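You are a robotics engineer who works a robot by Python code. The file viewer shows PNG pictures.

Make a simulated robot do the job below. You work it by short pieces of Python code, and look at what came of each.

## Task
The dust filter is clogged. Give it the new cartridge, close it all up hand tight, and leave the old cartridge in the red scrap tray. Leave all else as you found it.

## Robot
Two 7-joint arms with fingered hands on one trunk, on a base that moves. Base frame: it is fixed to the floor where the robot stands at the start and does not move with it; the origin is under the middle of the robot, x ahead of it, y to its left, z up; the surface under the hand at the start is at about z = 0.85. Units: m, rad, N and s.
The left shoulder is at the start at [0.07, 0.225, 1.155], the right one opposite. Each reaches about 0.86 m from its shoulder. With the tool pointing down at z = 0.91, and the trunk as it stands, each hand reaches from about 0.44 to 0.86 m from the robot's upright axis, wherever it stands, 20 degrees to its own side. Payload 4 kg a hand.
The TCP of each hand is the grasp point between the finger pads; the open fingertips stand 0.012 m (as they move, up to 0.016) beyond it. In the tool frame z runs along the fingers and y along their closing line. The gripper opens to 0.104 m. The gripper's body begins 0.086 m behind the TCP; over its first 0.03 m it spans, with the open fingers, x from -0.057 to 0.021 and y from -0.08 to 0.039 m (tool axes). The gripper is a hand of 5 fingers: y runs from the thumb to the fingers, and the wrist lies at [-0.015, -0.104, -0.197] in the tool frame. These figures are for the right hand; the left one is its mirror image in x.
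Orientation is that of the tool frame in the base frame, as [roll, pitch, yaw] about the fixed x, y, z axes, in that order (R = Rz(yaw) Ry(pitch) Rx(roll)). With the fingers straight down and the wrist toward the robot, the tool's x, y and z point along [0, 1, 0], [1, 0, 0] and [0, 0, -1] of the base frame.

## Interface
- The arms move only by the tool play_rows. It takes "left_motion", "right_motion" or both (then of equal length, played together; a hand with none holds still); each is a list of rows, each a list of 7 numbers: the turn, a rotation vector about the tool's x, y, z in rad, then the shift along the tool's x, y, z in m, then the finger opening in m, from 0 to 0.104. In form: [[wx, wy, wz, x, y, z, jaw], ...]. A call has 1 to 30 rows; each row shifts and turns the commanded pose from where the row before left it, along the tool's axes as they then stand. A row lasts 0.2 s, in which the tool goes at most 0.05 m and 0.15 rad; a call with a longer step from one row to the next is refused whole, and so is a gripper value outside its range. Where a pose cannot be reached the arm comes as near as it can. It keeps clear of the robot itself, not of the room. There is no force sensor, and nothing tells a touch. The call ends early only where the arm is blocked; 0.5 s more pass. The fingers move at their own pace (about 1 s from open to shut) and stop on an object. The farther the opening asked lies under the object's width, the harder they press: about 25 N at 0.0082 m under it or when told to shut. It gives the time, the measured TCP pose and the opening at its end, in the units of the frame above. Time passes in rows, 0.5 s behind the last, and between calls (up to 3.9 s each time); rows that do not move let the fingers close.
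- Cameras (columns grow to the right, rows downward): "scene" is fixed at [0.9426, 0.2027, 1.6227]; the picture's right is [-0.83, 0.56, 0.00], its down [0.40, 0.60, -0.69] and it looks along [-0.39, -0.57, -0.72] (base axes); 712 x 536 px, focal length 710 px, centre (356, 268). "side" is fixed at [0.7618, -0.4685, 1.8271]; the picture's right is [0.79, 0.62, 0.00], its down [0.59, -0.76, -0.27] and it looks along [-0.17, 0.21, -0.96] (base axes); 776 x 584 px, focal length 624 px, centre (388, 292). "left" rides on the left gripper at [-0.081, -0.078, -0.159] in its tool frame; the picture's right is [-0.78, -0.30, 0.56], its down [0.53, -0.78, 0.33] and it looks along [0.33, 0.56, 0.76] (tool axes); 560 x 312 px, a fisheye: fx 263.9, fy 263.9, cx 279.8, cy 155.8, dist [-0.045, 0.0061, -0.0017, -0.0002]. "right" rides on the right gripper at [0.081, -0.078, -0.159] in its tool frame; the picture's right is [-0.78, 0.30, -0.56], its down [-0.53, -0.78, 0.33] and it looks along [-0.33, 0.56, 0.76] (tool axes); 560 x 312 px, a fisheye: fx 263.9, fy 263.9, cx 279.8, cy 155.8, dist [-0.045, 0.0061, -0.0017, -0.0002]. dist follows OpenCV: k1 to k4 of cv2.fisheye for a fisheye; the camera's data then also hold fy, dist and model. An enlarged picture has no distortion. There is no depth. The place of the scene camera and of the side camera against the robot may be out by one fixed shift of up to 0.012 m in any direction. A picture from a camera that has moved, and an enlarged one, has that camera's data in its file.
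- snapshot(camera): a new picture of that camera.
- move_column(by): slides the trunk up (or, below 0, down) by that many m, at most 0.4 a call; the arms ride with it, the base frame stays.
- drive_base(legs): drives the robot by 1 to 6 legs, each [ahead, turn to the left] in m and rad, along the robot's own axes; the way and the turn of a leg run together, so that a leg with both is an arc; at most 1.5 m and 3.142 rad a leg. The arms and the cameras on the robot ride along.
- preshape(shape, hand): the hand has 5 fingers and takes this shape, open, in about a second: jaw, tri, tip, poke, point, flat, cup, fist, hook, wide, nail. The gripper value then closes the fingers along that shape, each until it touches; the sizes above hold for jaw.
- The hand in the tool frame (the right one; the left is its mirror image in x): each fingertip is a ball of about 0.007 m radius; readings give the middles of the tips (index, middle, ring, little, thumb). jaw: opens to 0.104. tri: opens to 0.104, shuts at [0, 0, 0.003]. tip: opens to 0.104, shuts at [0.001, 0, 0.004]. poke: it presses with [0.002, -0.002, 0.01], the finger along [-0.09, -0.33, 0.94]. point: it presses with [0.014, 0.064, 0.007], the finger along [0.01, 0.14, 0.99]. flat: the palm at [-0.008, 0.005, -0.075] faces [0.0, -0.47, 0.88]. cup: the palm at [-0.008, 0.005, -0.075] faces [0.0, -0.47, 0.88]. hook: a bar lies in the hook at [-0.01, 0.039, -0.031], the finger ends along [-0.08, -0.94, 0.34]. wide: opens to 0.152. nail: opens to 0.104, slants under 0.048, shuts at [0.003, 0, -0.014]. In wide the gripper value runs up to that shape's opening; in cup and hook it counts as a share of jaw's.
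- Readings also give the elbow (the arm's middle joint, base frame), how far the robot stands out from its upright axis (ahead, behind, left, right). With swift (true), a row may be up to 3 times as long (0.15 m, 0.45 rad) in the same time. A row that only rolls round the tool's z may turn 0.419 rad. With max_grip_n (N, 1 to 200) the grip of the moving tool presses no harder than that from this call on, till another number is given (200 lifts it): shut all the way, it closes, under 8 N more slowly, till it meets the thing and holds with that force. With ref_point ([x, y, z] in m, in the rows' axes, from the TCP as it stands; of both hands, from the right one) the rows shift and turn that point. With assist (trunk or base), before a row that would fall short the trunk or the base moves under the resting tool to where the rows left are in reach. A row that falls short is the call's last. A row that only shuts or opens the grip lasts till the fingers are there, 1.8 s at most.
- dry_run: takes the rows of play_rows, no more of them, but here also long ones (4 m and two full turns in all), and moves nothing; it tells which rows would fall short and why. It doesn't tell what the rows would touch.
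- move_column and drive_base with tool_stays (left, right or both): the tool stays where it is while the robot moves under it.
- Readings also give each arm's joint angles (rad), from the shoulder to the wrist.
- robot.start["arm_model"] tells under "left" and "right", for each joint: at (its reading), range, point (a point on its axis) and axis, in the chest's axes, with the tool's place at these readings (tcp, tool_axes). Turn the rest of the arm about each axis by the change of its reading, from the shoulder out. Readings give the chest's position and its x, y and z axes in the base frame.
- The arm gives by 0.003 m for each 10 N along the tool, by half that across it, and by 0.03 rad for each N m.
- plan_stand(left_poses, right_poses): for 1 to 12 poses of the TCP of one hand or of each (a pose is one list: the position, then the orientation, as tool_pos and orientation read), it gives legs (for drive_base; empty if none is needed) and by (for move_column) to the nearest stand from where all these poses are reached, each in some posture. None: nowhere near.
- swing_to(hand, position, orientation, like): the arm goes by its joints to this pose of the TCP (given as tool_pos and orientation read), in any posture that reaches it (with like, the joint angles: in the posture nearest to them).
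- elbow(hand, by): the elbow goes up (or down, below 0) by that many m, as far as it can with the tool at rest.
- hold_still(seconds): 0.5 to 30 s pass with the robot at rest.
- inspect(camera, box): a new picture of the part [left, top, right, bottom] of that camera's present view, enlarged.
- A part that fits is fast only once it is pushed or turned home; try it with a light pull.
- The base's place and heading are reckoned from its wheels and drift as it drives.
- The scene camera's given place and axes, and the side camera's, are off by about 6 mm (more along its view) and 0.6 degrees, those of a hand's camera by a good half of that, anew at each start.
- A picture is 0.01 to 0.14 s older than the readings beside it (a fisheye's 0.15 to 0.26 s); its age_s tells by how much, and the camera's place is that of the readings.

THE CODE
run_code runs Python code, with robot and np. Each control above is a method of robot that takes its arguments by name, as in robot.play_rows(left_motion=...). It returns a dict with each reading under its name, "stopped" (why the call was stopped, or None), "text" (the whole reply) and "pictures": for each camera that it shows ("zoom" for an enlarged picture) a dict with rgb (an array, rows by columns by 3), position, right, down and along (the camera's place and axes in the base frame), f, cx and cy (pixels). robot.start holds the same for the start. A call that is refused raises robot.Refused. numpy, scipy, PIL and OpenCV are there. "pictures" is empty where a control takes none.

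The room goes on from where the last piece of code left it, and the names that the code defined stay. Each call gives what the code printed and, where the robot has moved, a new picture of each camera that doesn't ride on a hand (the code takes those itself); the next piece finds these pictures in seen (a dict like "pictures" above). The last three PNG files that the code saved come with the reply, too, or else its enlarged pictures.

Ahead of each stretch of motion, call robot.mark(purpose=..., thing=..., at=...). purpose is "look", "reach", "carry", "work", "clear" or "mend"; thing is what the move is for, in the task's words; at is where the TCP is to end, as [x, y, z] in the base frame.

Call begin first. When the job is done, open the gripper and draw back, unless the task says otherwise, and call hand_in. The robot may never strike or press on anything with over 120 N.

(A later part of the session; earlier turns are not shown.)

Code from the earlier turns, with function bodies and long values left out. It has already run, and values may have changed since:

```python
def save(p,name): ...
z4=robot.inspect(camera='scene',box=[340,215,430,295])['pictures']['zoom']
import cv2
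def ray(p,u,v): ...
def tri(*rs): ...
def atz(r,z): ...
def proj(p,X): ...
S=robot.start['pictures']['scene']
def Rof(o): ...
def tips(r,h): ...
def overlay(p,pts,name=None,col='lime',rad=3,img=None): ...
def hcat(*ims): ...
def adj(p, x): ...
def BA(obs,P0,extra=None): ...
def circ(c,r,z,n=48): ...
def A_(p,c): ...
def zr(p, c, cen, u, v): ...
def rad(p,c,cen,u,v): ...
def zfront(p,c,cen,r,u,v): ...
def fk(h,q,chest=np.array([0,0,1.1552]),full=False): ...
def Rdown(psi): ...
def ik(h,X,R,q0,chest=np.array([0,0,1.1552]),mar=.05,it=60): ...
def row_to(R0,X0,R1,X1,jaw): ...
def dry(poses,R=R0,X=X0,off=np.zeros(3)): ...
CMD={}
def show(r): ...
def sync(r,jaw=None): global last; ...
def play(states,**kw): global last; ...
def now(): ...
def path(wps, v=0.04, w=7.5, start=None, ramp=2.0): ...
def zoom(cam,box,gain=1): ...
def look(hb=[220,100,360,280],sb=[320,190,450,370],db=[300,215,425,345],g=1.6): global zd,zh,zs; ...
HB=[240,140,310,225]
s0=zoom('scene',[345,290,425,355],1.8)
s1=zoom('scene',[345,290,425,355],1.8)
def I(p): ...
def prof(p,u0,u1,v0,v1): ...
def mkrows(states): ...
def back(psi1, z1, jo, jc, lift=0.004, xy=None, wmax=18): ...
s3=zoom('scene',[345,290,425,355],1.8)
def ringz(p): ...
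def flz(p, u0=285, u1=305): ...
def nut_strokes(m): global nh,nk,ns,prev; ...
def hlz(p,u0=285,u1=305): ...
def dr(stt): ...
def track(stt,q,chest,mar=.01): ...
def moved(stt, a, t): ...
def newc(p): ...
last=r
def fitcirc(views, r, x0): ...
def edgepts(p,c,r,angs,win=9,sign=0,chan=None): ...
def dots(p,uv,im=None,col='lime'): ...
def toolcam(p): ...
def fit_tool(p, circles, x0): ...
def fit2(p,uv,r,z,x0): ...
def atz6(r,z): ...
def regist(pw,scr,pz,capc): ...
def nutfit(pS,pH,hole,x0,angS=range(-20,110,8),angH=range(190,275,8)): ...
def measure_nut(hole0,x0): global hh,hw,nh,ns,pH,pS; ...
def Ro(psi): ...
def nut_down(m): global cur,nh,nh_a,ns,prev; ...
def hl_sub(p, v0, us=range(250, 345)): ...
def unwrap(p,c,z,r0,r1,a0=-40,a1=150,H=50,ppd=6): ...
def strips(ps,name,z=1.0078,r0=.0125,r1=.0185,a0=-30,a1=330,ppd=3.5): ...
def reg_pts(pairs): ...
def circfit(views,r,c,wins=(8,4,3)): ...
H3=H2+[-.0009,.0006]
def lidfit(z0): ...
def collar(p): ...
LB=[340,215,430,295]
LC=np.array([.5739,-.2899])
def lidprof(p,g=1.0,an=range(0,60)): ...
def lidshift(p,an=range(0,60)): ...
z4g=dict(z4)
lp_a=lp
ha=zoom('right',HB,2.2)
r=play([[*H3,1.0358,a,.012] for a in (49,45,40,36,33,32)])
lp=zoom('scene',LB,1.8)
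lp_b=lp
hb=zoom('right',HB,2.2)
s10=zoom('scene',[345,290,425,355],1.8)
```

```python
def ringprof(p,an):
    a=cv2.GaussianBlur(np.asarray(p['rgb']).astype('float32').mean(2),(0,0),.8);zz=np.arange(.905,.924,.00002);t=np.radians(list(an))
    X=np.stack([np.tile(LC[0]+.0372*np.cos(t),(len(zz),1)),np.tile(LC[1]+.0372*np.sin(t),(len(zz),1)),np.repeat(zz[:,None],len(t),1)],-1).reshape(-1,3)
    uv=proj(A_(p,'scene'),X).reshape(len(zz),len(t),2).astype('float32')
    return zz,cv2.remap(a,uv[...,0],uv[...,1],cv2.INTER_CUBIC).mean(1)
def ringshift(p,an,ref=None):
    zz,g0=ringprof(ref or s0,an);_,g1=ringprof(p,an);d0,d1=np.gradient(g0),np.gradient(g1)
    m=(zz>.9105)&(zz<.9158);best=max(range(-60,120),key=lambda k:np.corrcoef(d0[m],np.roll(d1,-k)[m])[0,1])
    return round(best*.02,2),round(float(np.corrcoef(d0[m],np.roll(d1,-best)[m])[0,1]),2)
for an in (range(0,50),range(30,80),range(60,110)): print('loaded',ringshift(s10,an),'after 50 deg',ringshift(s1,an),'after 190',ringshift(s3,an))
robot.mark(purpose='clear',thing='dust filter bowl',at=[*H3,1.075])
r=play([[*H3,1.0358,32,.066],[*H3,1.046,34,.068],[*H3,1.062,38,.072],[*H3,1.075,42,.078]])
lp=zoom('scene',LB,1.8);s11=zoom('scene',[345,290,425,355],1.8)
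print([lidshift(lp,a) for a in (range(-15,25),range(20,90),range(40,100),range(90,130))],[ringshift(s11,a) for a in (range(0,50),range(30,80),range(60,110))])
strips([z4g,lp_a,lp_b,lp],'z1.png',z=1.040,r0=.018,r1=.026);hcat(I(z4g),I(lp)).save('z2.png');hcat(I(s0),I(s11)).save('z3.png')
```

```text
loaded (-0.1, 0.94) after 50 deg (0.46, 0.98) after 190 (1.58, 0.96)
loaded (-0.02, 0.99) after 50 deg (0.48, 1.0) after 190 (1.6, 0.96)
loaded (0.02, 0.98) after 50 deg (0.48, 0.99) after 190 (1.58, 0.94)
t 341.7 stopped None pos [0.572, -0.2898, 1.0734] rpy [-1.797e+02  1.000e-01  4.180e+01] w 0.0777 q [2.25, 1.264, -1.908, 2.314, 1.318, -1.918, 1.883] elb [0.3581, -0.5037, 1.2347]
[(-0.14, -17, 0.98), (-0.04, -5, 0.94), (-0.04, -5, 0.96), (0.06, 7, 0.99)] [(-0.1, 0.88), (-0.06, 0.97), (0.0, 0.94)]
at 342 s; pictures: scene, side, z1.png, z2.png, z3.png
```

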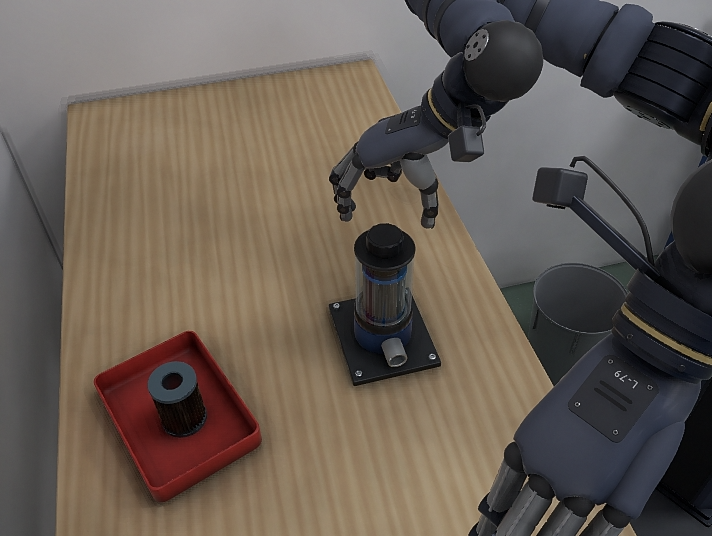

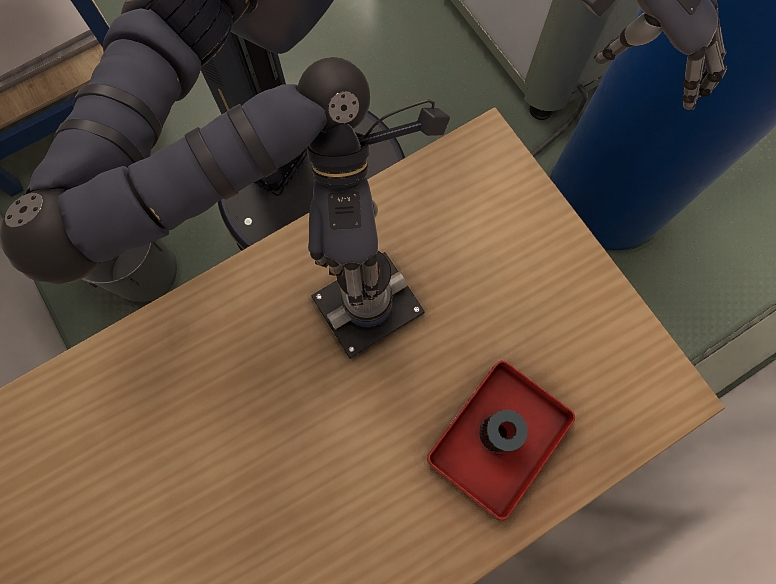

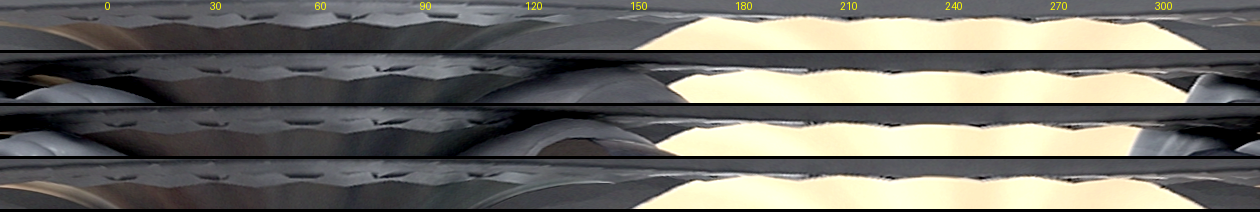

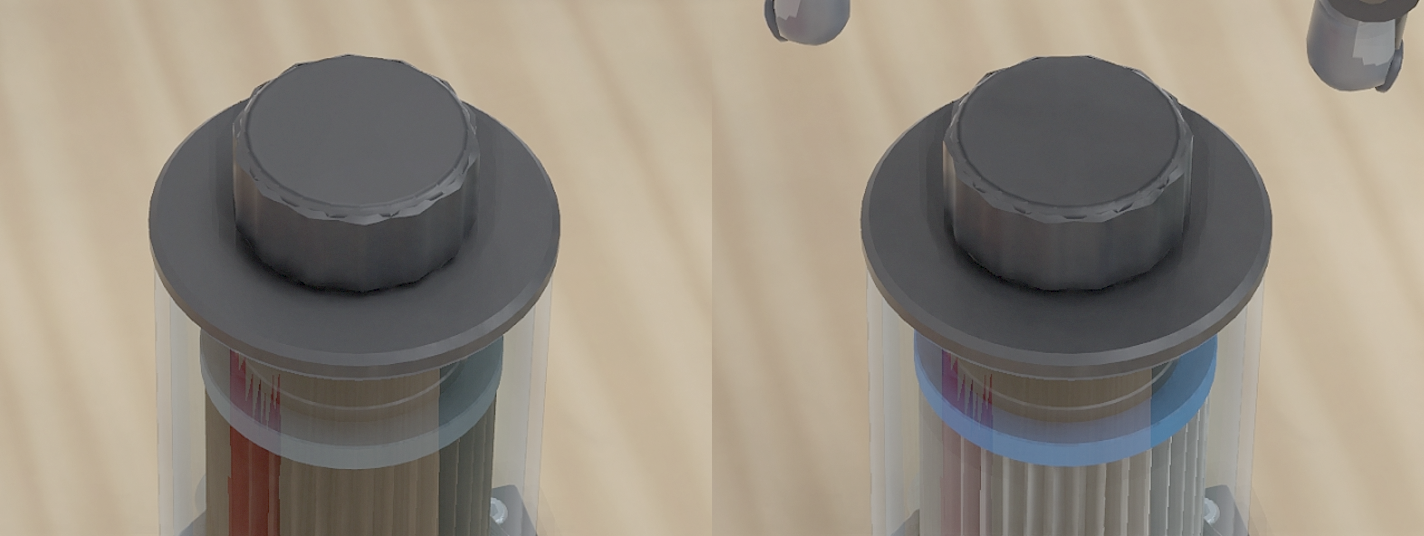

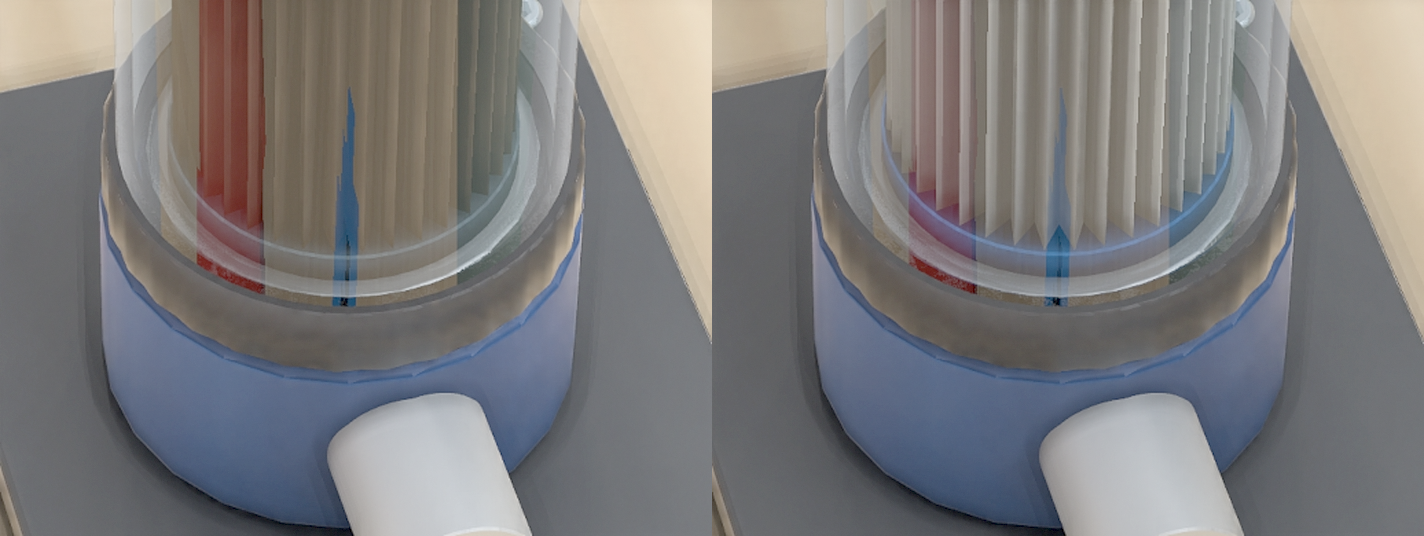

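```python
E_=[.50,-.42,1.14]
robot.mark(purpose='clear',thing='dust filter',at=E_)
stt=path([[.555,-.32,1.115,58,.09],[*E_,90,.1]],v=.035)
t=dr(stt);print(t)
if t=='ok': r=play(stt)
f1=zoom('scene',[300,205,470,395],1.3);f2=zoom('scene',[80,315,280,510],1.3);hcat(I(f1),I(f2)).save('z1.png')
lp=zoom('scene',LB,1.8);s11=zoom('scene',[345,290,425,355],1.8)
print([lidshift(lp,a) for a in (range(-15,25),range(20,90),range(40,100),range(90,130))],[ringshift(s11,a) for a in (range(0,50),range(30,80),range(60,110))])
hcat(I(S),I(robot.snapshot(camera='scene')['pictures']['scene'])).save('z2.png')
```

```text
ok
t 343.8 stopped None pos [0.4975, -0.4208, 1.1375] rpy [-180.    -0.6   89.8] w 0.0974 q [2.48, 1.862, -1.576, 2.159, 1.562, -1.847, 0.414] elb [0.2214, -0.5352, 1.0978]
[(-0.14, -17, 1.0), (-0.04, -5, 0.99), (-0.04, -5, 1.0), (0.06, 7, 0.99)] [(-0.08, 0.86), (-0.04, 0.95), (0.0, 0.88)]
at 344 s; pictures: scene, side, z1.png, z2.png
```

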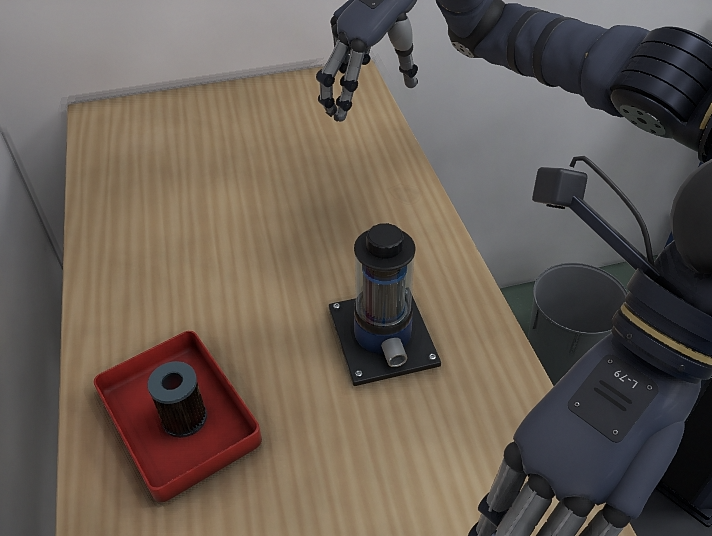

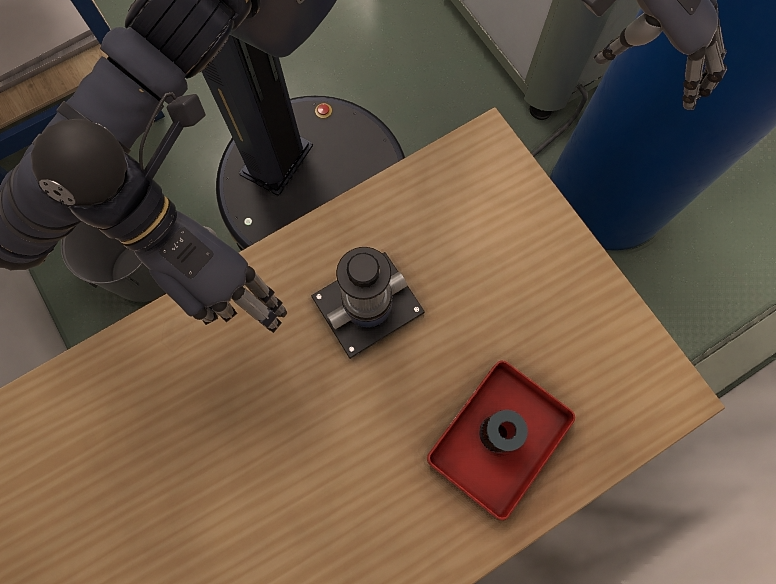

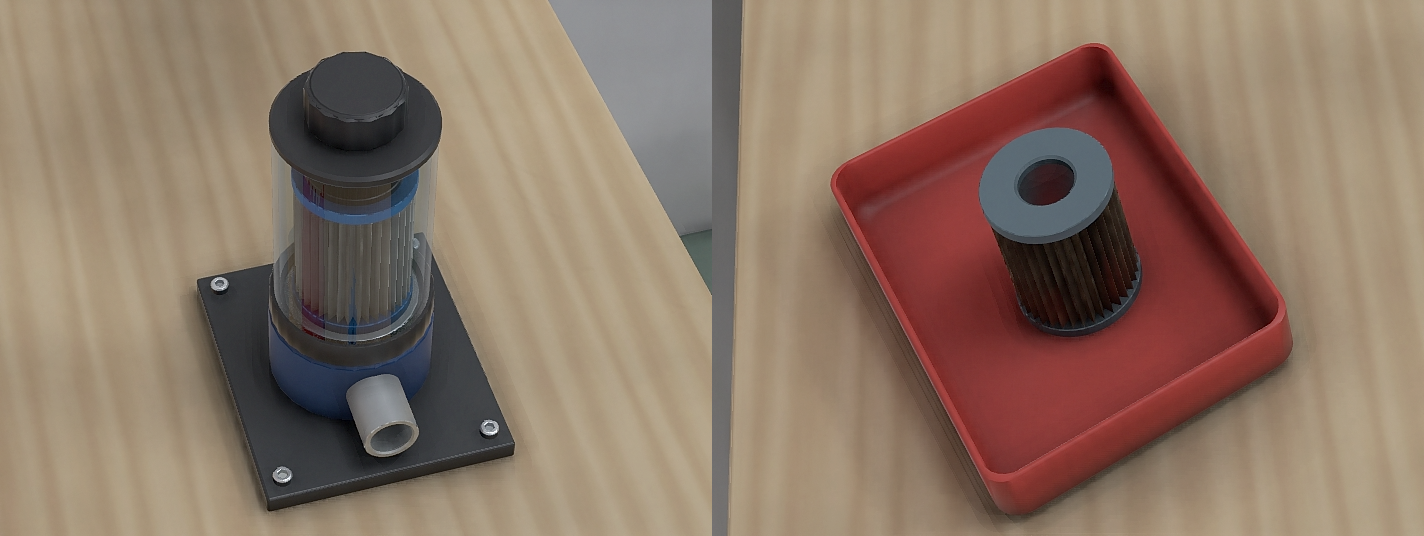

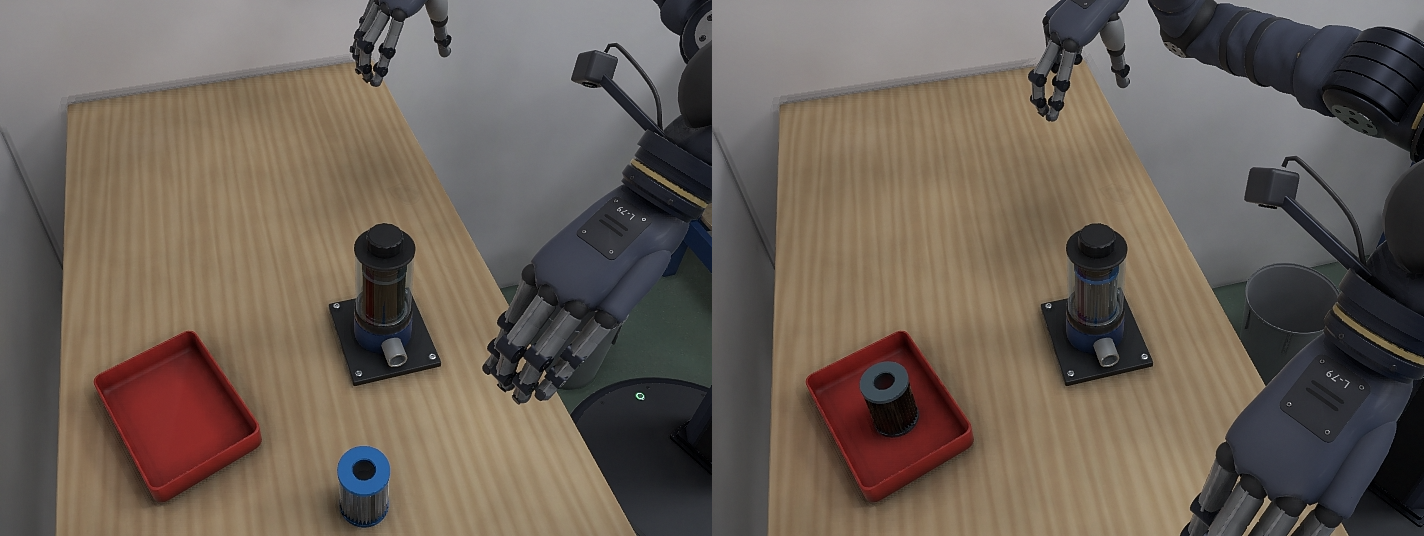

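Request:
hand_in()

```text
Handed in.
```

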